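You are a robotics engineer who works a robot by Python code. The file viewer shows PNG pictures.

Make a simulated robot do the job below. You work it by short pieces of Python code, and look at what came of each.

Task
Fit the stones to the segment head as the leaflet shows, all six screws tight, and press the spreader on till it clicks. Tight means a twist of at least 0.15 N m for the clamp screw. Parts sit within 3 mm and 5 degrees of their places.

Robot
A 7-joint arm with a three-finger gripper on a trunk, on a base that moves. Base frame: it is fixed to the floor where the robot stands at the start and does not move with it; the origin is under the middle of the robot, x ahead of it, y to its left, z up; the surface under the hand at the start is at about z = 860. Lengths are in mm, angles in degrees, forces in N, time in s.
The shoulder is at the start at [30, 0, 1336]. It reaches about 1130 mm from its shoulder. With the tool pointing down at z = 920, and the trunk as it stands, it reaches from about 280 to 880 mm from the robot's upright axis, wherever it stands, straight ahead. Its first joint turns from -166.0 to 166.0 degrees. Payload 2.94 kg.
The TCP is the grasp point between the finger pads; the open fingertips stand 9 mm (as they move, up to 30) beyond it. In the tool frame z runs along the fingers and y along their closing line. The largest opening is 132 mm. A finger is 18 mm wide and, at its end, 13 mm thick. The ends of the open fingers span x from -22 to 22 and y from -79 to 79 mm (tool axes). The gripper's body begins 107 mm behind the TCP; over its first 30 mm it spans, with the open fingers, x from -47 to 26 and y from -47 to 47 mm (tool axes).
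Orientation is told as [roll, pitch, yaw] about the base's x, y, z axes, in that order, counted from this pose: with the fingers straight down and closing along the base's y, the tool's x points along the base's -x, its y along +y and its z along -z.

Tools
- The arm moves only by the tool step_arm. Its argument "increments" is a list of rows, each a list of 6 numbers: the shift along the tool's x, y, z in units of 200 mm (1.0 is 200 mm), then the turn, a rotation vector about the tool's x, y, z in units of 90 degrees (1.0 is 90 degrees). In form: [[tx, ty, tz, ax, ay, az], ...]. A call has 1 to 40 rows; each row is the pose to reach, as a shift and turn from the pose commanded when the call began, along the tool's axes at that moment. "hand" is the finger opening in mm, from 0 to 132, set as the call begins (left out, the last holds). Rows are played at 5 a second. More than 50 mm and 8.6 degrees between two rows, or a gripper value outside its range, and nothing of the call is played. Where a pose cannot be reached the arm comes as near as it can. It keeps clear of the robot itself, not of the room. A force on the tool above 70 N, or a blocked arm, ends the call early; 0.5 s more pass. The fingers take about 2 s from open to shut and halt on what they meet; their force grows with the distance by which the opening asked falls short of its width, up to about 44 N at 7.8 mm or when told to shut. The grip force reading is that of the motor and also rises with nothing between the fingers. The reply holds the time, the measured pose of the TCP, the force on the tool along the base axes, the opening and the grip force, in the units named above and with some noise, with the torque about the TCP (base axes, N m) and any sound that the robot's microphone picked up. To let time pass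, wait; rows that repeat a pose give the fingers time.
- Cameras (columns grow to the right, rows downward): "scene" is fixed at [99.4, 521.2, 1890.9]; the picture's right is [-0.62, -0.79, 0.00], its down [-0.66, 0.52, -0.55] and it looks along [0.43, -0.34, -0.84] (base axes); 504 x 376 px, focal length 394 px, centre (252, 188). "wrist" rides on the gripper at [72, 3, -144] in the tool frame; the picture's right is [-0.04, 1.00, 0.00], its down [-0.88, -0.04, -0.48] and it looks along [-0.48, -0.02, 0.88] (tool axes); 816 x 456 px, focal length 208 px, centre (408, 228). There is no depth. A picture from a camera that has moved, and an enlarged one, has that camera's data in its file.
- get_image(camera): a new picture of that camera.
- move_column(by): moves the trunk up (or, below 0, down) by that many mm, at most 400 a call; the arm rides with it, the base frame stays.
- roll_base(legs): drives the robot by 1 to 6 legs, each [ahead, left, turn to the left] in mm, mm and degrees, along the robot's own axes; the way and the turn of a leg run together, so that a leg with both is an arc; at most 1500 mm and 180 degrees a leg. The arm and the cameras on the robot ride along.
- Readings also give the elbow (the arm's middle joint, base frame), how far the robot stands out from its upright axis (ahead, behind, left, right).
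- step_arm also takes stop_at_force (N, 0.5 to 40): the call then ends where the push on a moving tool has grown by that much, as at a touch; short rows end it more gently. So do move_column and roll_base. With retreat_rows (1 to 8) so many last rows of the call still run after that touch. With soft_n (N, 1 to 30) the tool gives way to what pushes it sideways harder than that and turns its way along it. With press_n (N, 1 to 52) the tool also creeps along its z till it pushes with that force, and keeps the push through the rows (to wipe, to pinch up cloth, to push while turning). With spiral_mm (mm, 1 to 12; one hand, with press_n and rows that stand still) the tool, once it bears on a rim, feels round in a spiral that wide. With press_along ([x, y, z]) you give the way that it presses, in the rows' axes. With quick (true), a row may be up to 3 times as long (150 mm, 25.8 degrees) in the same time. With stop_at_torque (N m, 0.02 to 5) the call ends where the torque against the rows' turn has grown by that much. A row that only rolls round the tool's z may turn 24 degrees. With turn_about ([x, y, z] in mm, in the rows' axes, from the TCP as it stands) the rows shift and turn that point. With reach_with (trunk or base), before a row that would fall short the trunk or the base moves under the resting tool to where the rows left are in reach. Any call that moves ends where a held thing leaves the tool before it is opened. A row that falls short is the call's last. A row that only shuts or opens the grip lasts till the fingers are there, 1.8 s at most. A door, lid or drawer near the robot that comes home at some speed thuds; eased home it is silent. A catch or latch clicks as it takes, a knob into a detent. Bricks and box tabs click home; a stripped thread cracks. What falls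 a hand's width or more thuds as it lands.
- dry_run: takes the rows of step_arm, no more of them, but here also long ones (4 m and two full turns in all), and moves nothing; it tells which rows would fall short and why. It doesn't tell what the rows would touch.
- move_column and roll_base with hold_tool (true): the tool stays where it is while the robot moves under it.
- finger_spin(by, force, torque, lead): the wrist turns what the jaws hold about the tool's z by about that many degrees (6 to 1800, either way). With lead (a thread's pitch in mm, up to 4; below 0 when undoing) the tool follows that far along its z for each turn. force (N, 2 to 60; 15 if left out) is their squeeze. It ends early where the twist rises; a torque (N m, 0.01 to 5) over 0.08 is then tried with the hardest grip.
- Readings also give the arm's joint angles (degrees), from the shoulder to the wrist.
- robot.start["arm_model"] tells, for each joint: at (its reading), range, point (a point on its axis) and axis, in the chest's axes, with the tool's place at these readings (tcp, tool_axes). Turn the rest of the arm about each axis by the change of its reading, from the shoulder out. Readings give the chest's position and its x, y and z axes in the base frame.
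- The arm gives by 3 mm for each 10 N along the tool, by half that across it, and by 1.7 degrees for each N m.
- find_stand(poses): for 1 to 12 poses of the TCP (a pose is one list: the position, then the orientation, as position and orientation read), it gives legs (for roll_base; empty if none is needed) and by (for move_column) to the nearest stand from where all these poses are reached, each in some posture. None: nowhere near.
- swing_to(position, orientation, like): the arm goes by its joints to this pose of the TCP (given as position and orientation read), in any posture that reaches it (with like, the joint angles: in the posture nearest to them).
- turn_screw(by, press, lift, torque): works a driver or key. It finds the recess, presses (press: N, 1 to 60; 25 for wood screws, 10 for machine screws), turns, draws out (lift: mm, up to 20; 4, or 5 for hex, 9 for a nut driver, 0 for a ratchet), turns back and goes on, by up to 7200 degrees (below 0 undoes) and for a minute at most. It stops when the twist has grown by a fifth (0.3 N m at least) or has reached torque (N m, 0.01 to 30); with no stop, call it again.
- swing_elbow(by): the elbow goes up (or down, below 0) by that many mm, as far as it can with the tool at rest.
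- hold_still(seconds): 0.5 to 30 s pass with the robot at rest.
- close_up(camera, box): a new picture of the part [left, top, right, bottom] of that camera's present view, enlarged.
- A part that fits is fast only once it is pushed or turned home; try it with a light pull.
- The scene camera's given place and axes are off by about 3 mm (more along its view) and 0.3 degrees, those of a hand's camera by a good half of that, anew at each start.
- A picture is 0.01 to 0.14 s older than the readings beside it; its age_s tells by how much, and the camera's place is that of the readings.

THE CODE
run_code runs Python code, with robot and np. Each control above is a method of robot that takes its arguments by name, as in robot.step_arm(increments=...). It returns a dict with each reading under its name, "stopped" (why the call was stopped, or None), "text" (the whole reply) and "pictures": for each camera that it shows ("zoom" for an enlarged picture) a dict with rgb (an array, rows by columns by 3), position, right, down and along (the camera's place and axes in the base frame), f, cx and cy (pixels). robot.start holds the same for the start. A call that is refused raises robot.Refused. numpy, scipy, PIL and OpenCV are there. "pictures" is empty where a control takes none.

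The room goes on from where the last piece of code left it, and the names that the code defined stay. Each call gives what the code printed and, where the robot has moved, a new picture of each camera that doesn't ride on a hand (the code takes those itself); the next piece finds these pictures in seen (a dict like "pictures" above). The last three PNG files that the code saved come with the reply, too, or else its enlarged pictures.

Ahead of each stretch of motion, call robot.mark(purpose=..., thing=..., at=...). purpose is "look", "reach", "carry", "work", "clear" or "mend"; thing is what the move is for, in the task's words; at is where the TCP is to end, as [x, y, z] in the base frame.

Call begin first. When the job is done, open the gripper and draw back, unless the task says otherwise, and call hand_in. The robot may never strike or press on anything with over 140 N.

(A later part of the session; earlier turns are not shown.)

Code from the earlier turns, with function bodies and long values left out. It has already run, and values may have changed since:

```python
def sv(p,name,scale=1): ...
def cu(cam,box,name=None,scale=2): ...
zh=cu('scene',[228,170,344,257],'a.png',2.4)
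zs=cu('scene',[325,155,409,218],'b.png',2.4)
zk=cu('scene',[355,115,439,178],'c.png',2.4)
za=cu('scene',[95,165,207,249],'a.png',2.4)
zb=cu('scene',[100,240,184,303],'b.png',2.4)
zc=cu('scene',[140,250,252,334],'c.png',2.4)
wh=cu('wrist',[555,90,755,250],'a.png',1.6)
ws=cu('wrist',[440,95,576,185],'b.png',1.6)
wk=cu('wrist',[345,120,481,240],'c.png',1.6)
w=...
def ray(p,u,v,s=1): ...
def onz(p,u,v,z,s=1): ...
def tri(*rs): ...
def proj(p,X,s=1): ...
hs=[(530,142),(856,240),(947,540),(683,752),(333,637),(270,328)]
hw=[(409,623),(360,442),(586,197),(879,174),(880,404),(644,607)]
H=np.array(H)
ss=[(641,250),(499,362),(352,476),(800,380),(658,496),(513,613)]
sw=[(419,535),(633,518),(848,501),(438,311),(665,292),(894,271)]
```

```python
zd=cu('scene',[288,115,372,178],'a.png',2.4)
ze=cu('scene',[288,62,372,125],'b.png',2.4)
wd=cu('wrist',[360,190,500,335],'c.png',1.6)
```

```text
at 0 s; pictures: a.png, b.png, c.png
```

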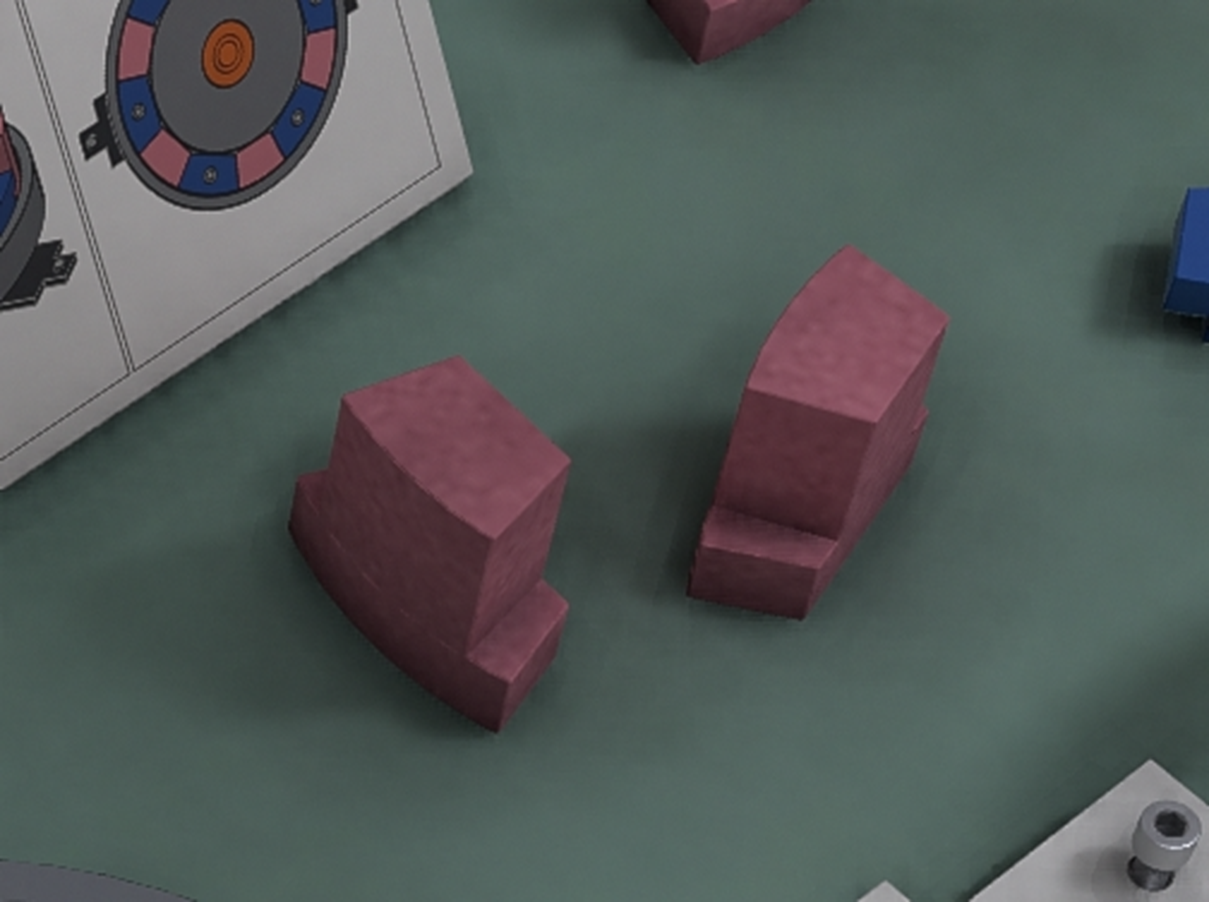

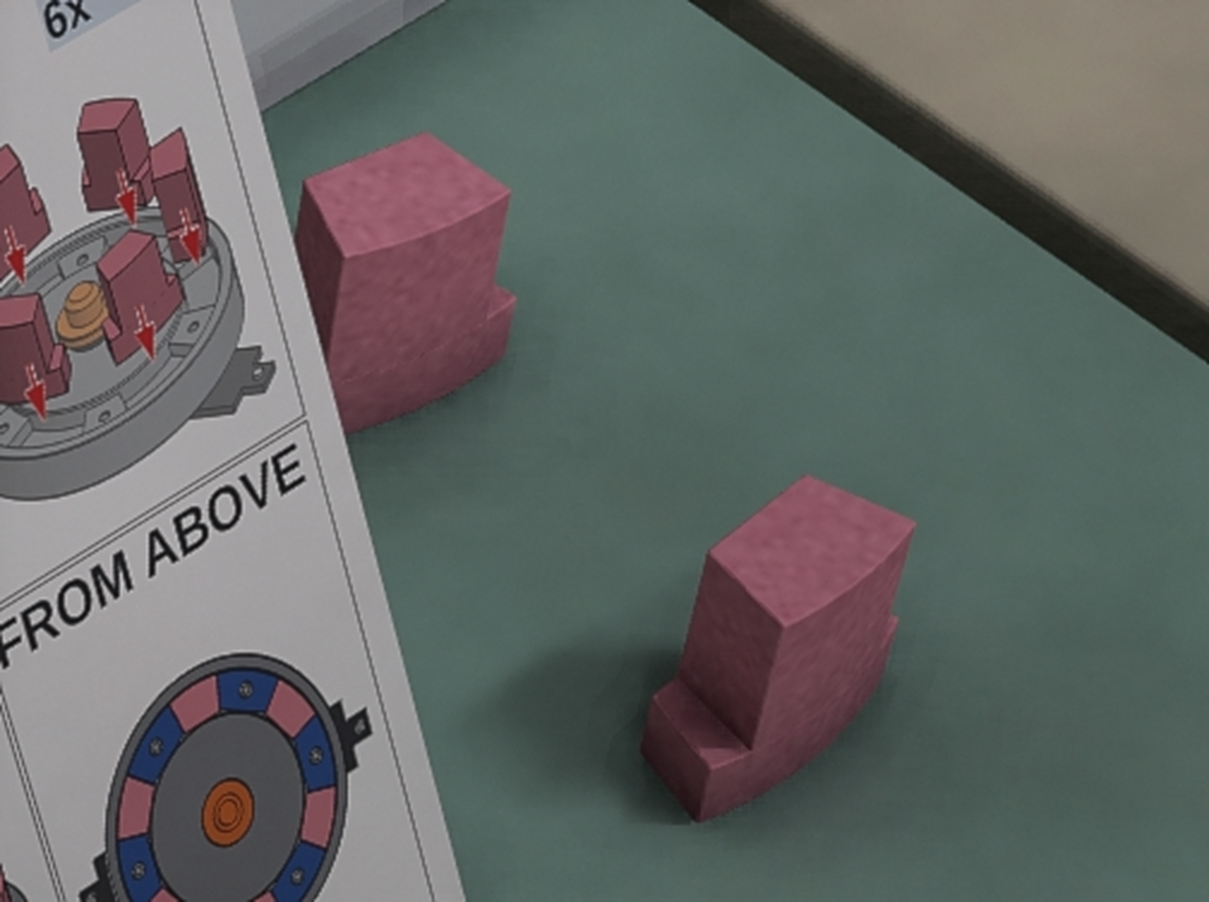

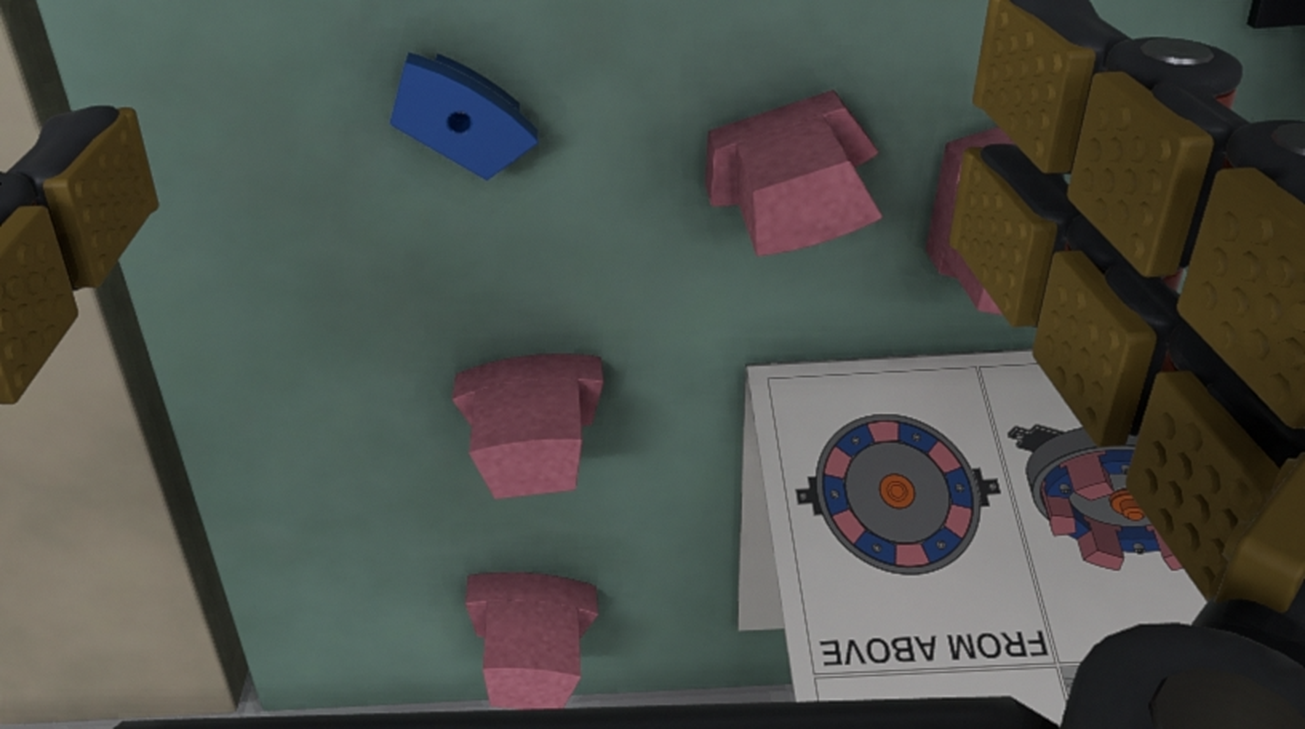

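```python
for p in (w,wh,ws,wk,wd): print(p['position'],p['right'].round(4).tolist(),p['along'].round(4).tolist())
r=robot.get_image(camera='scene'); print(r.keys()); print(r['text'])
S0=robot.start['pictures']['scene']
for n,(u,v,z) in dict(ring=(111,213.5,867),spr=(213,318,885),lfL=(222.5,192,865),lfR=(321,127,865),wall1=(20,243,865),wall2=(329,58,865),edge=(460,147,865),edge2=(190,376,865),lback=(188,155,865)).items(): print(n,onz(S0,u,v,z))
print('leaflet top', tri(ray(z,165,324,2),ray(w,1099,632,1.5)) if False else '')
zl=cu('scene',[175,35,335,195])
W0=robot.get_image(camera='wrist')['pictures']['wrist']
print('leaflet top left', tri(ray(zl,165,324,2),ray(W0,1099,632,1.5)))
print('leaflet bottom right', tri(ray(zd,472,172,2.4),ray(wd,747,366,1.6)))
```

```text
[ 358.3 -311.9 1270.9] [0.0441, 0.9991, 0.0009] [0.4742, -0.0201, -0.8802]
[ 358.3 -311.9 1270.9] [0.0441, 0.9991, 0.0009] [0.4742, -0.0201, -0.8802]
[ 358.3 -311.9 1270.9] [0.0441, 0.9991, 0.0009] [0.4742, -0.0201, -0.8802]
[ 358.3 -311.9 1270.9] [0.0441, 0.9991, 0.0009] [0.4742, -0.0201, -0.8802]
[ 358.3 -311.9 1270.9] [0.0441, 0.9991, 0.0009] [0.4742, -0.0201, -0.8802]
dict_keys(['stopped', 'text', 'taken', 'pictures'])
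taken
ring [811.32 496.99 867.  ]
spr [369.34 434.39 885.  ]
lfL [670.12 191.   865.  ]
lfR [ 677.18 -231.87  865.  ]
wall1 [884.76 745.34 865.  ]
wall2 [ 921.52 -506.48  865.  ]
edge [ 328.09 -535.51  865.  ]
edge2 [297.38 552.9  865.  ]
lback [856.84 196.31 865.  ]
leaflet top 
leaflet top left (array([ 818.99,  195.15, 1123.44]), [1.45, 1.45])
leaflet bottom right (array([ 674.57, -227.48,  869.37]), [0.63, 0.63])
at 0 s; pictures: 020_zoom.png
```

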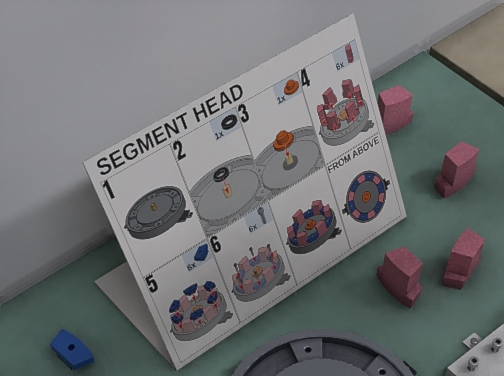

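```python
from scipy.optimize import least_squares
from scipy.spatial.transform import Rotation as Ro
P={};PR={}
def par(n,v,s=None):
    P[n]=float(v)
    if s is not None: PR[n]=(float(v),s)
for c,sp,sr in (('s',3.0,0.3),('w',1.8,0.18)):
    for k in range(3): par(f'{c}p{k}',0,sp*(1.6 if k==2 else 1)); par(f'{c}r{k}',0,sr)
def cor(p,Q=None):
    Q=Q or P
    c='s' if abs(p['position'][2]-1890.9)<1 else 'w'
    M=np.array([p['right'],p['down'],p['along']]).T
    U,_,V=np.linalg.svd(M);M=U@V
    pos=np.array(p['position'])+M@np.array([Q[f'{c}p{k}'] for k in range(3)])
    M=M@Ro.from_rotvec(np.radians([Q[f'{c}r{k}'] for k in range(3)])).as_matrix()
    q=dict(p);q.update(position=pos,right=M[:,0],down=M[:,1],along=M[:,2]);return q
OBS=[]
def ob(p,s,f,u,v,sig=1.0,tag=''): OBS.append((p,s,f,u,v,sig,tag))
def loc(Q,n,x,y,z):
    a=np.radians(Q[n+'a']);c,s=np.cos(a),np.sin(a)
    return np.array([Q[n+'x']+c*x-s*y,Q[n+'y']+s*x+c*y,Q.get(n+'z',Q['zt'])+z])
par('zt',865,10)
for n,v in dict(sxo=12,sxi=-15,syo=24,syi=18,sh=60,fxo=8,fyo=35,fyi=26,fh=16,cxo=10,cxi=-15,cyo=30,cyi=22,ch=22,cl=11,cbx=12,cby=20).items(): par(n,v,20)
PR['sxi']=(-14,0.001)
def stpt(n,lab):
    lv,io,sg=lab[0],lab[1],(1 if lab[2]=='+' else -1)
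    def f(Q):
        if lv=='t': return loc(Q,n,Q['sx'+io],sg*Q['sy'+io],Q['sh'])
        return loc(Q,n,Q['fxo'] if io=='o' else Q['sxi'],sg*Q['fy'+io],Q['fh'] if lv=='f' else 0)
    return f
def clpt(n,lab):
    def f(Q):
        if lab=='h': return loc(Q,n,0,0,Q['ch'])
        lv,io,sg=lab[0],lab[1],(1 if lab[2]=='+' else -1)
        if lv=='b': return loc(Q,n,Q['cbx'],sg*Q['cby'],0)
        return loc(Q,n,Q['cx'+io],sg*Q['cy'+io],Q['ch'] if lv=='t' else Q['cl'])
    return f
def addpart(n,p,s,d,sig=1.0):
    mk=stpt if n[0]=='S' else clpt
    if n+'x' not in P:
        zz=925 if n[0]=='S' else 887
        g=lambda l: onz(p,*d[l],zz,s)
        o=(g('to+')+g('to-'))/2;i=(g('ti+')+g('ti-'))/2
        par(n+'x',(o+i)[0]/2);par(n+'y',(o+i)[1]/2);par(n+'a',np.degrees(np.arctan2((o-i)[1],(o-i)[0])))
    for l,uv in d.items(): ob(p,s,mk(n,l),*uv,sig=sig,tag=n+l)
addpart('S1',za,2.4,{'to-':(934,493),'ti-':(1033,523),'ti+':(1009,649),'to+':(895,660),'bo+':(935,805),'bi+':(1031,784),'fo+':(923,774),'fi+':(1025,752)})
addpart('S2',zb,2.4,{'to-':(313,155),'ti-':(427,236),'ti+':(323,414),'to+':(167,395),'bo+':(243,574),'bi+':(385,579),'bi-':(533,322),'fo+':(217,538),'fi+':(359,544),'fi-':(508,281),'fo-':(419,200)})
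addpart('S3',zd,2.4,{'to-':(343,398),'ti-':(459,355),'ti+':(571,461),'to+':(492,539),'bo+':(498,732),'bo-':(289,527),'fo+':(510,681),'fi+':(569,604),'fo-':(298,479)})
addpart('S4',zd,2.4,{'to-':(849,245),'ti-':(949,317),'ti+':(876,421),'to+':(747,387),'bo+':(687,594),'bi+':(803,619),'fo+':(697,547),'fi+':(818,567)})
addpart('S4',wd,1.6,{'ti-':(752,190),'ti+':(848,161),'to+':(882,216),'to-':(758,255),'bi-':(708,131),'bi+':(835,91),'fo+':(878,153),'fo-':(713,206)})
addpart('S5',ze,2.4,{'to-':(783,625),'to+':(915,523),'ti+':(807,475),'ti-':(707,552),'bo-':(698,822),'bi-':(641,749),'fo-':(709,767),'fi-':(653,697),'fo+':(899,617)})
addpart('S5',wd,1.6,{'to+':(471,450),'to-':(581,439),'ti-':(576,489),'ti+':(496,498)})
addpart('S6',ze,2.4,{'to-':(346,256),'to+':(511,191),'ti+':(429,133),'ti-':(304,181),'fo+':(516,296)})
addpart('S6',wd,1.6,{'to+':(485,673),'to-':(580,675)})
addpart('C1',za,2.4,{'to+':(403,254),'ti+':(328,320),'ti-':(400,436),'to-':(504,410),'h':(417,350)})
addpart('C2',za,2.4,{'to+':(853,106),'ti+':(800,178),'ti-':(906,273),'to-':(996,234),'h':(895,190)})
addpart('C3',zc,2.4,{'to-':(269,126),'ti-':(372,78),'ti+':(491,205),'to+':(428,296),'h':(381,182)})
addpart('C4',zc,2.4,{'to+':(844,49),'ti+':(735,66),'ti-':(699,242),'to-':(799,285),'h':(781,160)})
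addpart('C5',zc,2.4,{'to-':(89,566),'ti-':(183,483),'ti+':(347,571),'to+':(315,687),'h':(226,587)})
addpart('C6',zk,2.4,{'to-':(215,277),'to+':(487,269),'ti+':(429,183),'ti-':(229,188),'h':(344,238),'lo-':(205,309),'lo+':(475,302),'bo-':(243,343),'bo+':(420,336)})
addpart('C6',wk,1.6,{'to+':(459,500),'ti+':(439,574),'ti-':(557,643),'to-':(617,596),'h':(522,572)})
addpart('C4',wh,1.6,{'h':(1149,396)});addpart('C3',wh,1.6,{'h':(1242,516)})
par('Hx',479.7);par('Hy',102.7);par('Ha',-28.2);par('Hr',97);par('Hz',912);par('pinz',937.6)
def hole(k,dz=0):
    return lambda Q: np.array([Q['Hx']+Q['Hr']*np.cos(np.radians(Q['Ha']+60*k)),Q['Hy']+Q['Hr']*np.sin(np.radians(Q['Ha']+60*k)),Q['Hz']+dz])
for k,(a,b) in enumerate(zip(hs,hw)):
    ob(zh,2.4,hole(-k%6),*a,tag=f'hole{-k%6}');ob(wh,1.6,hole(-k%6),*b,tag=f'hole{-k%6}')
pin=lambda Q:np.array([Q['Hx'],Q['Hy'],Q['pinz']])
ob(zh,2.4,pin,610,384,tag='pin');ob(wh,1.6,pin,689,442,tag='pin')
par('scz',902.5);par('blz',885)
def fp(n,zn): return lambda Q:np.array([Q[n+'x'],Q[n+'y'],Q[zn]])
for k,(a,b) in enumerate(zip(ss,sw)):
    x=onz(zs,*a,902.5,2.4);par(f'W{k}x',x[0]);par(f'W{k}y',x[1]);ob(zs,2.4,fp(f'W{k}','scz'),*a,tag=f'W{k}');ob(ws,1.6,fp(f'W{k}','scz'),*b,tag=f'W{k}')
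for k,(a,b) in enumerate(zip([(620,186),(192,522),(492,787),(921,431)],[(290,618),(894,571),(983,150),(308,208)])):
    x=onz(zs,*a,885,2.4);par(f'B{k}x',x[0]);par(f'B{k}y',x[1]);ob(zs,2.4,fp(f'B{k}','blz'),*a,tag=f'B{k}');ob(ws,1.6,fp(f'B{k}','blz'),*b,tag=f'B{k}')
def solve(show=3.0,free=None):
    names=[n for n in P if free is None or free(n)]
    def res(x):
        Q=dict(P);Q.update(zip(names,x));cache={};R=[]
        for p,s,f,u,v,sig,t in OBS:
            if id(p) not in cache:
                q=cor(p,Q);cache[id(p)]=(q['position'],np.array([q['right'],q['down'],q['along']]))
            o,M=cache[id(p)];c=M@(f(Q)-o)
            R+=[((p['cx']+p['f']*c[0]/c[2])*s-u)/sig,((p['cy']+p['f']*c[1]/c[2])*s-v)/sig]
        R+=[(Q[n]-m)/sg for n,(m,sg) in PR.items()]
        return np.array(R)
    r=least_squares(res,[P[n] for n in names],loss='soft_l1',f_scale=2,x_scale='jac')
    P.update(zip(names,map(float,r.x)))
    e=r.fun[:2*len(OBS)].reshape(-1,2);print('rms',np.sqrt((e**2).mean()).round(2))
    for o,ee in zip(OBS,e):
        if np.linalg.norm(ee)>show: print('  out',o[6],ee)
    global SD
    SD=dict(zip(names,np.sqrt(np.diag(np.linalg.pinv(r.jac.T@r.jac)))))
solve()
print({n:(round(v,2),round(float(SD[n]),2)) for n,v in P.items()})
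```

```text
rms 0.92
  out S4fo+ [ 4.35 -3.34]
  out S6to+ [-1.75 -3.56]
{'sp0': (-0.79, 2.53), 'sr0': (-0.04, 0.05), 'sp1': (0.89, 2.12), 'sr1': (-0.19, 0.09), 'sp2': (2.49, 4.22), 'sr2': (0.02, 0.12), 'wp0': (-0.28, 1.75), 'wr0': (-0.03, 0.08), 'wp1': (0.22, 1.63), 'wr1': (0.01, 0.08), 'wp2': (-1.64, 2.59), 'wr2': (0.01, 0.12), 'zt': (858.87, 3.27), 'sxo': (14.16, 0.16), 'sxi': (-14.0, 0.0), 'syo': (24.79, 0.13), 'syi': (18.48, 0.11), 'sh': (60.6, 0.32), 'fxo': (11.11, 0.15), 'fyo': (36.26, 0.18), 'fyi': (27.68, 0.15), 'fh': (18.71, 0.2), 'cxo': (10.62, 0.14), 'cxi': (-16.18, 0.15), 'cyo': (31.8, 0.16), 'cyi': (23.64, 0.13), 'ch': (20.1, 0.34), 'cl': (8.53, 0.39), 'cbx': (13.83, 0.37), 'cby': (21.02, 0.21), 'S1x': (633.02, 2.53), 'S1y': (347.79, 2.82), 'S1a': (46.45, 0.29), 'S2x': (630.18, 2.72), 'S2y': (546.29, 3.57), 'S2a': (31.15, 0.19), 'S3x': (592.53, 2.29), 'S3y': (-130.54, 1.76), 'S3a': (88.21, 0.22), 'S4x': (559.17, 2.2), 'S4y': (-217.23, 1.76), 'S4a': (18.03, 0.23), 'S5x': (689.29, 2.69), 'S5y': (-331.62, 2.02), 'S5a': (-174.19, 0.23), 'S6x': (840.08, 3.19), 'S6y': (-339.88, 2.24), 'S6a': (170.92, 0.35), 'C1x': (812.31, 3.19), 'C1y': (422.44, 3.3), 'C1a': (-92.84, 0.33), 'C2x': (775.29, 2.97), 'C2y': (288.41, 2.81), 'C2a': (-82.04, 0.32), 'C3x': (546.99, 2.47), 'C3y': (440.68, 3.13), 'C3a': (96.84, 0.29), 'C4x': (489.98, 2.28), 'C4y': (358.08, 2.78), 'C4a': (-135.26, 0.27), 'C5x': (482.74, 2.46), 'C5y': (523.7, 3.41), 'C5a': (115.37, 0.27), 'C6x': (536.12, 2.29), 'C6y': (-353.44, 1.96), 'C6a': (143.86, 0.23), 'Hx': (481.27, 2.08), 'Hy': (106.76, 2.0), 'Ha': (-28.11, 0.15), 'Hr': (97.21, 0.44), 'Hz': (910.19, 3.09), 'pinz': (935.98, 3.03), 'scz': (897.97, 3.11), 'blz': (880.09, 3.17), 'W0x': (432.99, 2.0), 'W0y': (-191.0, 1.66), 'W1x': (431.47, 1.99), 'W1y': (-145.78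, 1.64), 'W2x': (430.14, 1.98), 'W2y': (-100.61, 1.65), 'W3x': (389.07, 1.96), 'W3y': (-192.39, 1.64), 'W4x': (387.53, 1.94), 'W4y': (-147.16, 1.62), 'W5x': (385.84, 1.94), 'W5y': (-102.11, 1.63), 'B0x': (453.76, 2.04), 'B0y': (-212.85, 1.68), 'B1x': (449.06, 2.01), 'B1y': (-76.71, 1.68), 'B2x': (365.06, 1.93), 'B2y': (-79.61, 1.64), 'B3x': (369.69, 1.96), 'B3y': (-215.86, 1.65)}
at 0 s; pictures: none, as the robot has not moved
```

```python
import cv2
from scipy import ndimage as ndi
def circ(c,r,z,a0=0,a1=360,n=90):
    a=np.radians(np.linspace(a0,a1,n));return np.stack([c[0]+r*np.cos(a),c[1]+r*np.sin(a),np.full(n,z)],1)
def fitcirc(obs,c0,r0,z0,fixc=False,fixz=False):
    # obs: list of (pic,scale,[(u,v)..]); radial distance on the plane z
    def un(x):
        c=np.array(c0) if fixc else x[:2]; return c,x[2],(z0 if fixz else x[3])
    def res(x):
        c,r,z=un(x);R=[]
        for p,s,pts in obs:
            q=cor(p)
            R+=[np.linalg.norm(onz(q,u,v,z,s)[:2]-c)-r for u,v in pts]
        return R+[1e-4*(x[0]-c0[0]),1e-4*(x[1]-c0[1]),1e-4*(x[3]-z0)]
    r=least_squares(res,[*c0,r0,z0]);return un(r.x),np.round(r.fun[:-3],2)
HC=[P['Hx'],P['Hy']]
print('plate',fitcirc([(zh,2.4,[(600,182),(893,440),(317,420),(610,684)]),(wh,1.6,[(760,203),(879,300),(540,608),(413,490)])],HC,80,915,True))
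print('rim in',fitcirc([(zh,2.4,[(600,82),(1027,450),(186,430),(620,812)]),(wh,1.6,[(840,85),(1003,230),(310,540),(480,673)])],HC,114,915,True))
print('rim out',fitcirc([(zh,2.4,[(600,52),(1063,450),(150,430),(620,847)]),(wh,1.6,[(850,45),(1038,215),(281,540),(480,697)])],HC,124,915,True))
def pol(x): d=x[:2]-np.array([P['Hx'],P['Hy']]); return np.array([np.linalg.norm(d),(np.degrees(np.arctan2(d[1],d[0]))-P['Ha']+30)%60-30])
q=cor(zh)
for uv in [(898,479),(1016,492),(976,622),(870,570),(614,701),(723,684),(771,783),(618,808),(592,93),(450,113),(197,375),(313,388),(419,641),(349,719),(945,263),(852,308),(839,168)]: print(uv,pol(onz(q,*uv,P['Hz'],2.4)))
# depth of the pocket: radial foot of the pad side
for uv in [(250,398),(910,607),(900,301)]: print(uv,[pol(onz(q,*uv,P['Hz']-d,2.4))[1].round(1) for d in (8,10,12,14,16,18)])
print('pin top',fitcirc([(zh,2.4,[(577,390),(642,390),(610,359)])],HC,8,935,True))
print('pin base',fitcirc([(zh,2.4,[(574,424),(638,424),(606,452)])],HC,8,915,True))
print('ring out',fitcirc([(za,2.4,[(97,530),(183,456),(247,510),(165,580)])],[811,497],18,P['zt']+5,fixz=True))
print('ring in',fitcirc([(za,2.4,[(137,526),(178,487),(209,512),(169,549)])],[811,497],18,P['zt']+5,fixz=True))
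print('spr flange',fitcirc([(zc,2.4,[(674,750),(795,627),(902,740),(785,858)])],[369,434],18,P['zt']+5,fixz=True))
zr=cu('scene',[90,197,132,229],'a.png',2.4); zp=cu('scene',[190,301,236,336],'b.png',2.4); wl=cu('wrist',[660,250,796,326],'c.png',1.6)
```

```text
plate ((array([481.27, 106.76]), np.float64(78.27894303556214), np.float64(915.935073814544)), array([-0.03,  0.28,  0.17,  0.87,  0.31, -0.06, -0.54, -0.99]))
rim in ((array([481.27, 106.76]), np.float64(114.13618361394165), np.float64(914.1368447638982)), array([-0.23,  1.01,  0.13,  0.65, -0.11,  1.97, -0.02, -3.4 ]))
rim out ((array([481.27, 106.76]), np.float64(124.61906495967595), np.float64(914.2298528858081)), array([-0.21,  0.29, -0.52, -0.04,  0.4 ,  1.17,  0.42, -1.53]))
(898, 479) [81.03  9.74]
(1016, 492) [112.96  10.63]
(976, 622) [112.87 -10.82]
(870, 570) [ 81.73 -11.17]
(614, 701) [ 81.27 -10.38]
(723, 684) [81.39 10.47]
(771, 783) [111.83  10.56]
(618, 808) [111.87 -10.44]
(592, 93) [112.71 -10.87]
(450, 113) [112.79  10.51]
(197, 375) [112.96  10.84]
(313, 388) [80.63 10.08]
(419, 641) [82.04 11.04]
(349, 719) [111.64  10.9 ]
(945, 263) [112.91 -10.9 ]
(852, 308) [ 81.83 -10.7 ]
(839, 168) [112.32  10.65]
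(250, 398) [np.float64(11.0), np.float64(10.4), np.float64(9.7), np.float64(9.0), np.float64(8.4), np.float64(7.7)]
(910, 607) [np.float64(-11.3), np.float64(-10.6), np.float64(-10.0), np.float64(-9.3), np.float64(-8.7), np.float64(-8.0)]
(900, 301) [np.float64(-11.3), np.float64(-10.8), np.float64(-10.3), np.float64(-9.8), np.float64(-9.3), np.float64(-8.8)]
pin top ((array([481.27, 106.76]), np.float64(8.785309042944162), np.float64(934.8739379991193)), array([-0.05,  0.07, -0.02]))
pin base ((array([481.27, 106.76]), np.float64(8.834855759918131), np.float64(915.2431499851824)), array([-0.61,  0.43,  0.18]))
ring out ((array([816.16, 501.12]), np.float64(20.086241150268762), 863.8711158164394), array([ 0.35, -0.34,  0.36, -0.37]))
ring in ((array([815.94, 500.98]), np.float64(9.837077036977165), 863.8711158164394), array([-0.03,  0.03, -0.03,  0.03]))
spr flange ((array([374.74, 437.44]), np.float64(26.944172244041948), 863.8711158164394), array([ 0.07, -0.07,  0.07, -0.07]))
at 0 s; pictures: a.png, b.png, c.png
```

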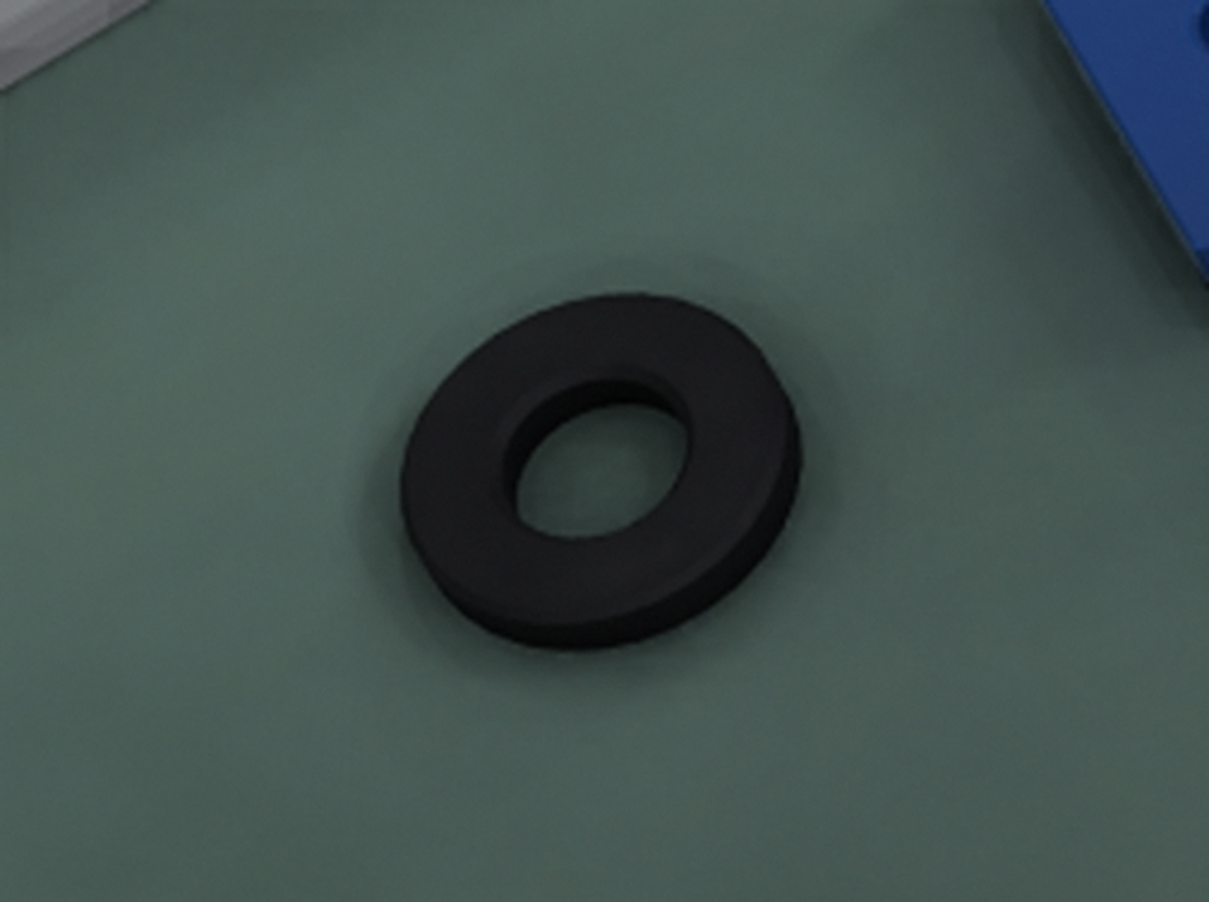

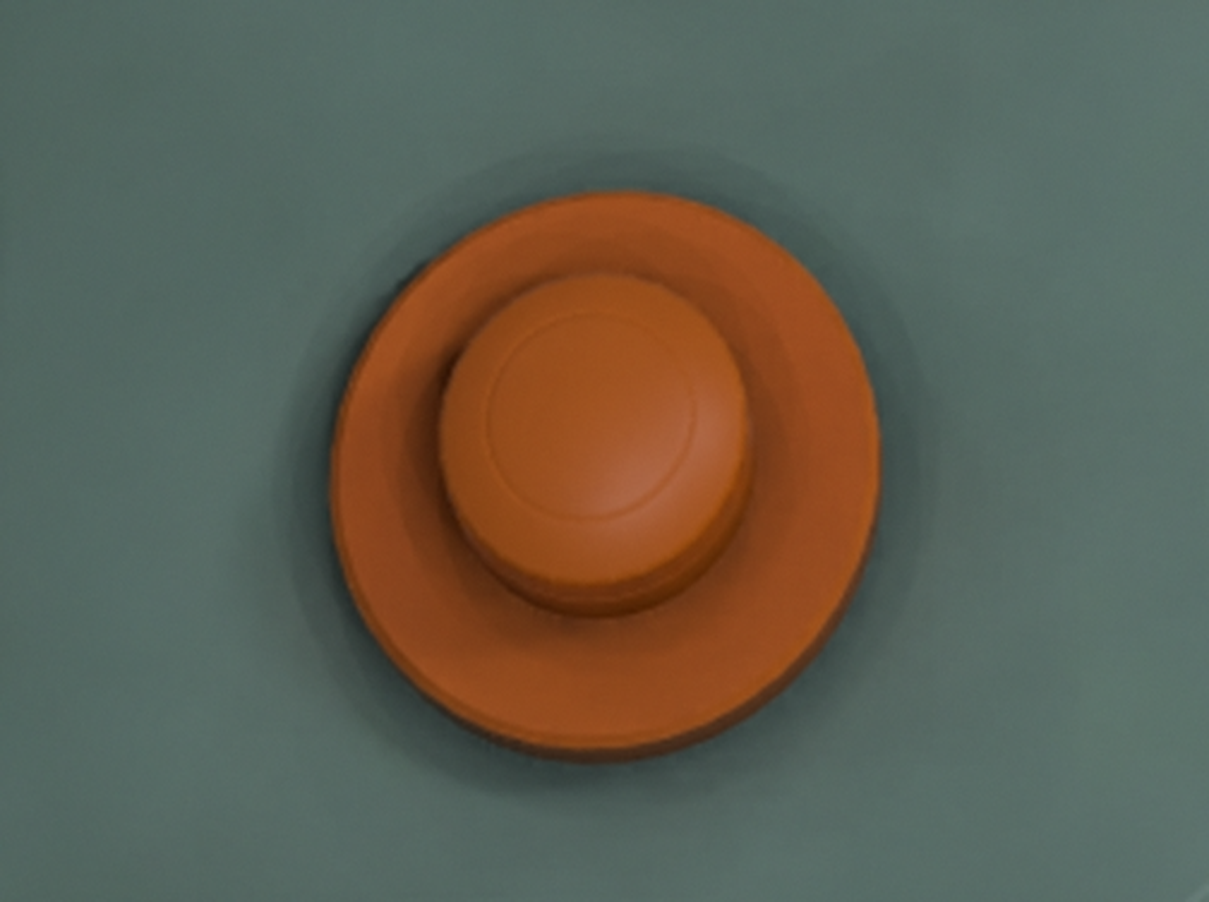

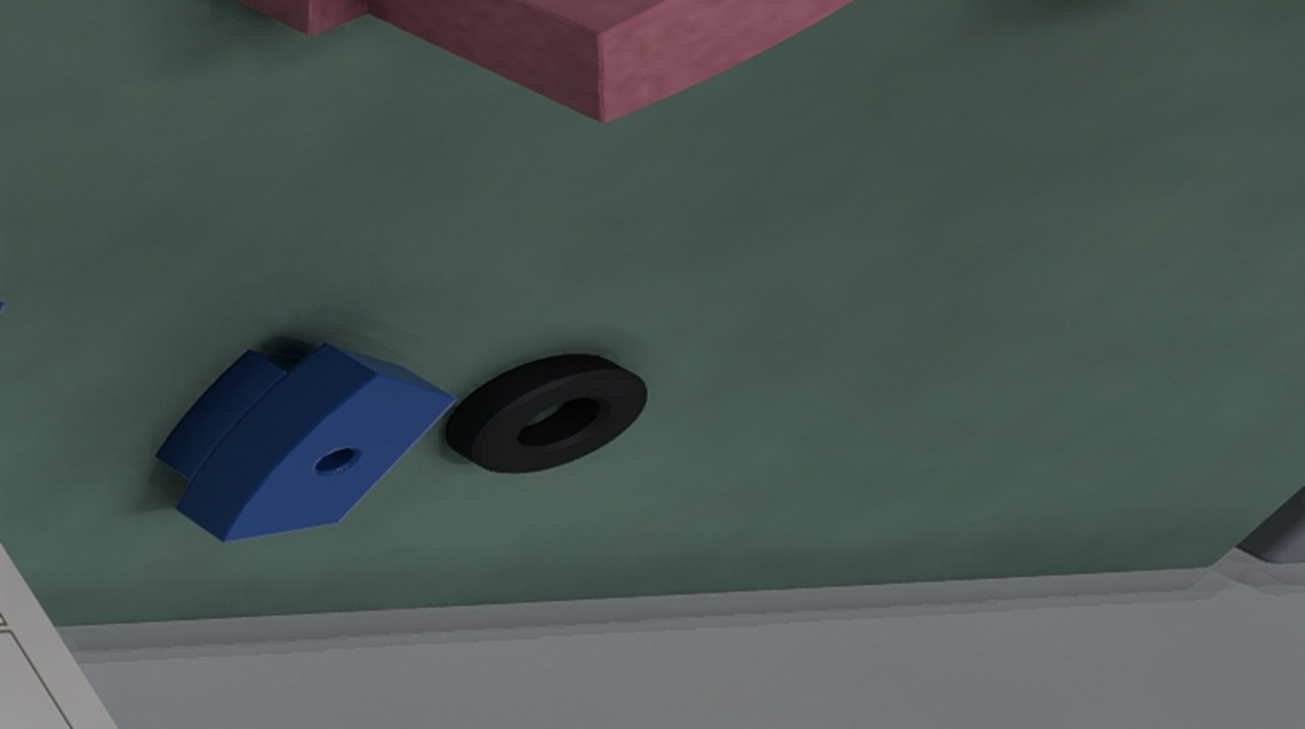

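```python
R0=np.diag([-1.,1,-1])
def Rof(o): return Ro.from_euler('xyz',o,degrees=True).as_matrix()@R0
def Ryaw(y): return Rof([0,0,y])
ST=dict(robot.start)
def upd(r,show=True):
    global ST
    ST=r
    if show:
        print('t',r['clock'],'pos',r['position'],'ori',r['orientation'],'F',r['wrist_force'],'T',r['torque'],'w',r['gripper_width'],r['grasp_force'],'stop',r['stopped'])
        ex=[l for l in r['text'].split('\n') if not any(l.startswith(k) for k in ('clock','position','orientation','wrist_force','torque','gripper_width','grasp_force','elbow','trunk','robot x','stands','chest'))]
        print('   ',' | '.join(ex))
    return r
def pos(): return np.array(ST['position'],float)
def rot(): return Rof(ST['orientation'])
def rows_of(poses,p0=None,Rb=None):
    p0=pos() if p0 is None else p0;Rb=rot() if Rb is None else Rb
    return [list(map(float,np.r_[Rb.T@(p-p0)/200,Ro.from_matrix(Rb.T@R).as_rotvec()/(np.pi/2)])) for p,R in poses]
for n,ps in dict(ring=[[816,501,885,0,0,0]],S6=[[840,-340,925,0,0,-99]],both=[[816,501,885,0,0,0],[840,-340,925,0,0,-99]],left=[[816,501,885,0,0,0],[812,422,890,0,0,0],[375,437,890,0,0,0],[384,107,950,0,0,90],[592,-130,925,0,0,0],[536,-353,890,0,0,54]]).items():
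    r=robot.find_stand(poses=ps);print(n,r['text'])
print(robot.start['text'])
zz=cu('scene',[380,0,504,125],'a.png',2.4)
```

```text
ring legs: [[150.0, 300.0, 0.0]]
by: 0.0
S6 legs: [[150.0, -225.0, 0.0]]
by: 0.0
both legs: [[225.0, 75.0, 0.0]]
by: 100.0
left legs: [[150.0, 225.0, 0.0]]
by: 0.0
clock: 0.0
position: [431.8, -315.1, 1127.6]
orientation: [0.1, 0.1, 0.0]
wrist_force: [0.4, -0.6, 0.5]
torque: [0.02, -0.02, 0.0]
gripper_width: 132.1
grasp_force: 0.0
joint angles: [38.3, 17.3, 17.8, 108.9, 0.1, 35.8, -38.4]
elbow: [209.8, -142.0, 1707.1]
trunk travel left (down, up): [-400.0, 140.0]
robot x, y, heading: [-1.5, -1.3, 0.1]
stands out: [498.0, 270.0, 271.0, 403.0]
chest position: [5.7, -3.3, 1334.8]
chest axes: [[1.0, 0.0, -0.0036], [0.0, 1.0, 0.0015], [0.0036, -0.0015, 1.0]]
at 0 s; pictures: scene, a.png
```

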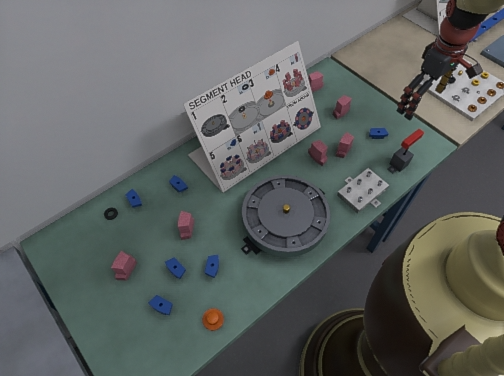

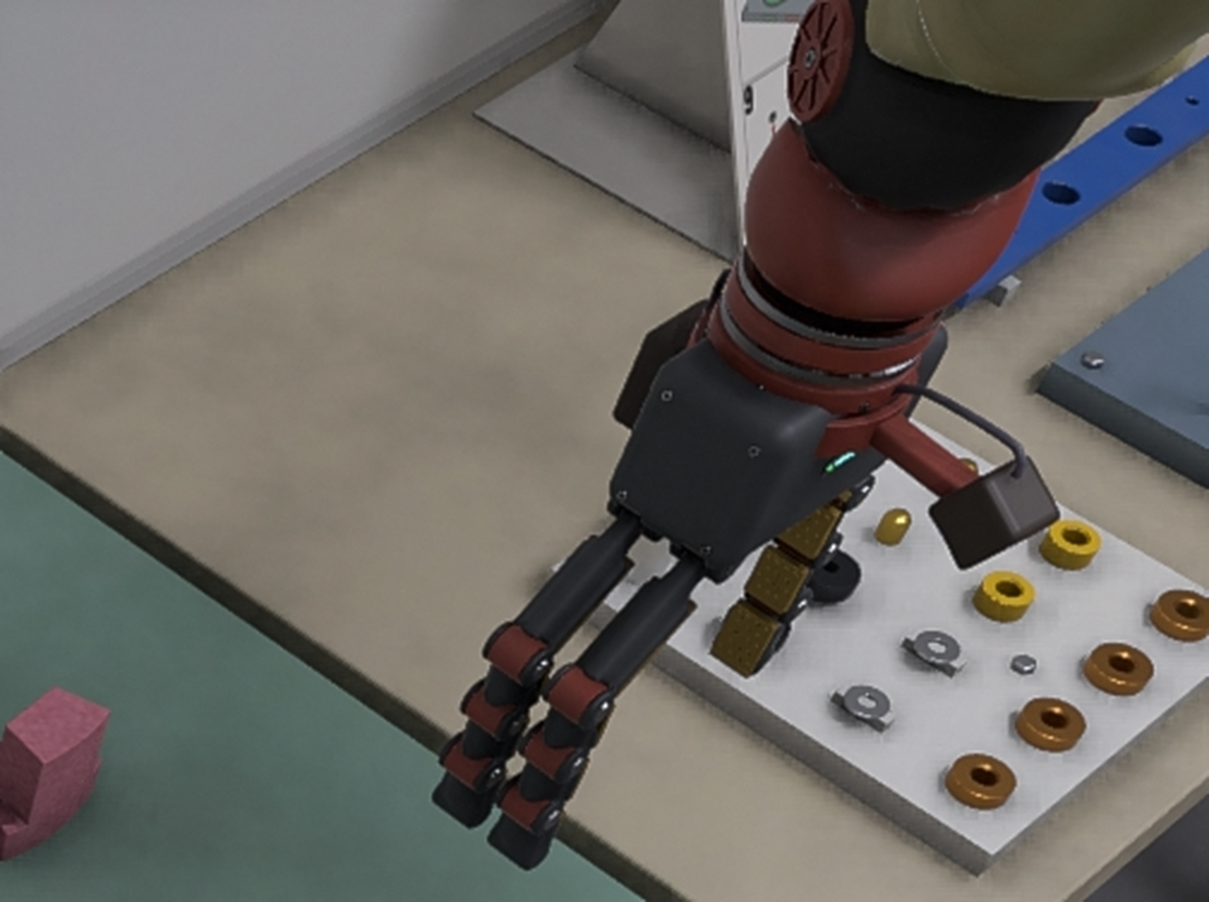

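```python
def dry(p,yaw,shift=(0,0)):
    r=robot.dry_run(increments=rows_of([(np.array(p,float)-np.r_[shift,0],Ryaw(yaw))]));return r['text']
for sh in (250,300,350): print(sh,dry([816,501,885],0,(0,sh)),'|',dry([816,501,990],0,(0,sh)))
for sh in (-150,-200,-250): print(sh,dry([840,-340,925],-99,(0,sh)),'|',dry([840,-340,1000],-99,(0,sh)))
print(dry([384,107,950],90,(0,100)),dry([384,107,1060],90,(0,100)))
def totool(X): return rot().T@(np.asarray(X)-pos())
# thumb pad corners: scene / wrist
for a,b in [((711,656),(159,676)),((750,676),(127,557))]:
    x,e=tri(ray(cor(zz),*a,2.4),ray(cor(wk),*b,1.6));print(totool(x),e)
def wplane(p,u,v,s,ax,val,corr=True):
    o,d=ray(cor(p) if corr else p,u,v,s);o=totool(o);d=rot().T@d;return o+d*(val-o[ax])/d[ax]
for b in [(159,676),(127,557),(35,652)]: print(wplane(wk,*b,1.6,1,-66))
for b in [(1165,420),(1143,548),(1225,633),(1270,490),(1135,607),(1115,712)]: print(wplane(wk,*b,1.6,1,66))
```

```text
250 every row is in reach | every row is in reach
300 every row is in reach | every row is in reach
350 every row is in reach | every row is in reach
-150 every row is in reach | every row is in reach
-200 every row is in reach | every row is in reach
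-250 every row is in reach | every row is in reach
every row is in reach every row is in reach
[ -7.19 -64.21   8.02] [1.29, 1.29]
[ 10.59 -64.     6.06] [0.39, 0.39]
[-10.28 -66.    11.04]
[  8.33 -66.    10.38]
[  9.66 -66.   -18.87]
[24.   66.    2.43]
[ 7.2  66.    2.68]
[  7.83  66.   -21.87]
[ 25.59  66.   -24.93]
[-0.86 66.    2.16]
[-17.16  66.     2.99]
at 0 s; pictures: scene
```

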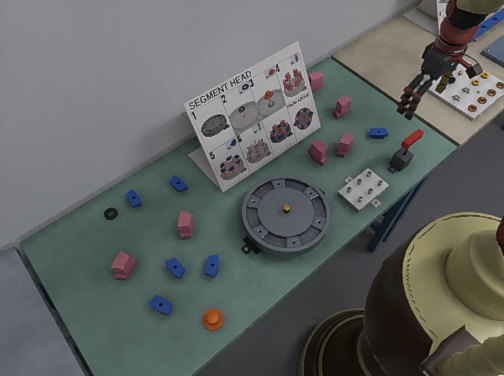

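```python
for sh in (100,150,200): print(sh,dry([816,501,885],0,(0,sh)))
for sh in (0,-50,-100): print(sh,dry([840,-340,925],-99,(0,sh)))
print(dry([689,-332,925],-84,(0,250)))
M0=np.array([w['right'],w['down'],w['along']]).T
Rm=rot().T@M0;pm=rot().T@(w['position']-pos());print(Rm.round(4),pm)
def toolpose(p):
    M=np.array([p['right'],p['down'],p['along']]).T;R=M@Rm.T;U,_,V=np.linalg.svd(R);R=U@V
    return np.array(p['position'])-R@pm,R
def tp(p,f):
    o,R=toolpose(p);return lambda Q:o+R@np.array(f(Q))
par('fw',8.7,0.4);par('fc',13,0.5);par('fz0',8,1.0);par('fy0',66,0.7);par('fl',27,3)
for (u,v),x,sy,dz in [((159,676),(0,-1),-1,0),((127,557),(0,1),-1,0),((35,652),(0,1),-1,1),((1165,420),(1,1),1,0),((1143,548),(1,-1),1,0),((1135,607),(-1,1),1,0),((1115,712),(-1,-1),1,0),((1225,633),(1,-1),1,1),((1270,490),(1,1),1,1)]:
    ob(wk,1.6,tp(wk,lambda Q,x=x,sy=sy,dz=dz:[x[0]*Q['fc']+x[1]*Q['fw'],sy*Q['fy0'],Q['fz0']-dz*Q['fl']]),u,v,sig=3,tag='pad')
addpart('C1',wl,1.6,{'h':(337,461),'to+':(224,541),'ti+':(340,521),'ti-':(457,398),'to-':(376,374)})
solve()
def show(*ns): print({n:(round(P[n],2),round(float(SD.get(n,0)),2)) for n in P if n.startswith(ns)})
show('s','w','f','z','H')
```

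```text
100 would fall short: row 1 (row 1: the arm is stretched; short by 40.0 mm and 0.0 degrees; no clear posture reaches the last pose from here; it does with the base 100.0 mm ahead and 0.0 to the left and the trunk moved by -150.0; it does with the tool turned by [21.0, -21.0, 0.0] degrees about the base axes; with reach_with the robot looks for a place from which the rows are in reach)
150 would fall short: row 1 (row 1: the arm is stretched; short by 14.0 mm and 0.0 degrees; the last pose is in reach with the trunk moved by -100.0 mm; with reach_with the robot looks for a place from which the rows are in reach)
200 every row is in reach
0 would fall short: row 1 (row 1: the arm is stretched; short by 24.0 mm and 5.0 degrees; no clear posture reaches the last pose from here; it does with the base 100.0 mm ahead and 0.0 to the left; it does with the tool turned by [-5.0, -30.0, 0.0] degrees about the base axes; with reach_with the robot looks for a place from which the rows are in reach)
-50 would fall short: row 1 (row 1: the arm is stretched; short by 5.0 mm and 1.0 degrees; the last pose is in reach with the trunk moved by -50.0 mm; with reach_with the robot looks for a place from which the rows are in reach)
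-100 every row is in reach
would fall short: row 1 (row 1: the arm is stretched; short by 24.0 mm and 4.0 degrees; no clear posture reaches the last pose from here; it does with the base 71.0 mm ahead and -71.0 to the left; it does with the tool turned by [-19.0, -23.0, 0.0] degrees about the base axes; with reach_with the robot looks for a place from which the rows are in reach)
[[-0.04 -0.88 -0.48]
 [ 1.   -0.04 -0.02]
 [ 0.   -0.48  0.88]] [  73.75    3.45 -143.17]
rms 0.96
  out S4fo+ [ 4.35 -3.34]
  out S6to+ [-1.68 -3.57]
  out pad [-3.52  1.01]
{'sp0': (-1.91, 2.36), 'sr0': (-0.03, 0.05), 'sp1': (-0.06, 1.73), 'sr1': (-0.15, 0.07), 'sp2': (3.55, 4.04), 'sr2': (0.06, 0.08), 'wp0': (-1.68, 0.26), 'wr0': (-0.02, 0.04), 'wp1': (0.94, 0.48), 'wr1': (-0.03, 0.06), 'wp2': (-0.08, 1.53), 'wr2': (0.06, 0.09), 'zt': (857.09, 2.36), 'sxo': (14.2, 0.15), 'sxi': (-14.0, 0.0), 'syo': (24.83, 0.13), 'syi': (18.5, 0.11), 'sh': (60.69, 0.3), 'fxo': (11.14, 0.14), 'fyo': (36.31, 0.17), 'fyi': (27.72, 0.14), 'fh': (18.73, 0.19), 'Hx': (483.13, 1.06), 'Hy': (105.7, 1.72), 'Ha': (-28.17, 0.11), 'Hr': (97.35, 0.41), 'Hz': (908.49, 2.17), 'scz': (896.3, 2.2), 'fw': (8.66, 0.18), 'fc': (13.03, 0.23), 'fz0': (7.95, 0.93), 'fy0': (66.31, 0.58), 'fl': (26.29, 0.61)}
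at 0 s; pictures: scene
```

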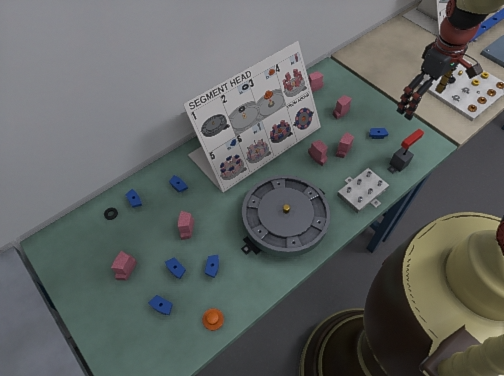

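```python
from scipy.spatial.transform import Slerp
def path(wps,yaw=None,vmax=44,wmax=7.8,rnd=40,p0=None,Rend=None,turn=(0.0,1.0),ease=2.5,y0=None):
    """waypoints with rounded corners; the yaw turns over the given share of the way"""
    p0=pos() if p0 is None else np.array(p0,float)
    pts=[p0]+[np.array(q,float) for q in wps];dense=[pts[0]]
    for i in range(1,len(pts)-1):
        a,b,c=pts[i-1],pts[i],pts[i+1];la,lc=np.linalg.norm(b-a),np.linalg.norm(c-b)
        ra=min(rnd,la*(0.7 if i==1 else 0.5));rc=min(rnd,lc*(0.7 if i==len(pts)-2 else 0.5))
        A=b+(a-b)/la*ra;C=b+(c-b)/lc*rc
        for t in np.linspace(0,1,15): dense.append((1-t)**2*A+2*t*(1-t)*b+t*t*C)
    dense.append(pts[-1]);dense=np.array(dense)
    s=np.r_[0,np.cumsum(np.linalg.norm(np.diff(dense,axis=0),axis=1)+1e-9)];L=s[-1]
    u=np.linspace(0,1,400);X=np.stack([np.interp(u*L,s,dense[:,k]) for k in range(3)],1)
    o=np.array(ST['orientation'],float)
    if y0 is not None: o[2]=y0
    o1=np.array([0,0,o[2] if yaw is None else yaw],float) if Rend is None else np.array(Rend,float)
    g=np.clip((u-turn[0])/(turn[1]-turn[0]),0,1);O=o+(o1-o)*g[:,None]
    dt=np.maximum(np.linalg.norm(np.diff(X,axis=0),axis=1)/vmax,np.linalg.norm(np.diff(O,axis=0),axis=1)/wmax)+1e-9
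    T=np.r_[0,np.cumsum(dt)];tot=T[-1]
    e=min(ease,max(tot,0.8));n=int(np.ceil(tot+e))
    tt=np.linspace(0,n,2001);v=np.clip(np.minimum(tt,n-tt)/e,0,1);cv=np.cumsum(v);cv=cv/cv[-1]*tot
    out=[]
    for k in range(1,n+1):
        ui=np.interp(np.interp(k,tt,cv),T,u)
        out.append((np.array([np.interp(ui,u,X[:,j]) for j in range(3)]),Rof([np.interp(ui,u,O[:,j]) for j in range(3)])))
    return out
def go(wps,yaw=None,hand=None,hold=0,kw={},**k):
    ps=path(wps,yaw,**k);ps=ps+[ps[-1]]*hold
    assert len(ps)<=40,len(ps)
    a=dict(increments=rows_of(ps),**kw)
    if hand is not None:a['hand']=float(hand)
    return upd(robot.step_arm(**a))
def mark(purpose,thing,at): robot.mark(purpose=purpose,thing=thing,at=[float(round(a,1)) for a in at])
def wpic(): return robot.get_image(camera='wrist')['pictures']['wrist']
def zoom_at(X,half=40,cam='wrist',name=None,scale=None):
    p=cor(wpic() if cam=='wrist' else S0);u,v=proj(p,X);W,Hh=(816,456) if cam=='wrist' else (504,376)
    hw_=half*W/Hh;u=np.clip(u,hw_,W-hw_);v=np.clip(v,half,Hh-half)
    return cu(cam,[int(round(u-hw_)),int(round(v-half)),int(round(u+hw_)),int(round(v+half))],name,scale or (1.6 if cam=='wrist' else 2.4))
mark('reach','ring',[432,-55,1128])
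r=upd(robot.roll_base(legs=[[0,260,0]]));print(r['robot x, y, heading'])
w1=wpic();sv(w1,'a.png',1.6);print(rot().T@(w1['position']-pos()),(rot().T@np.array([w1['right'],w1['down'],w1['along']]).T).round(4).tolist())
wh1=zoom_at([483,106,910],75,name='b.png');ws1=zoom_at([410,-146,896],40,name='c.png')
```

```text
t 2.3 pos [431.2, -55.9, 1128.1] ori [0.0, 0.1, 0.0] F [-0.9, 0.0, 0.7] T [-0.04, 0.03, 0.03] w 132.1 0.0 stop None
    joint angles: [38.2, 17.3, 17.8, 108.9, 0.1, 35.9, -38.3]
[0.4, 260.1, -0.2]
[  73.35    3.   -143.67] [[-0.0433, -0.879, -0.475], [0.9991, -0.0381, -0.0205], [-0.0002, -0.4755, 0.8797]]
at 2 s; pictures: scene, a.png, b.png, c.png
```

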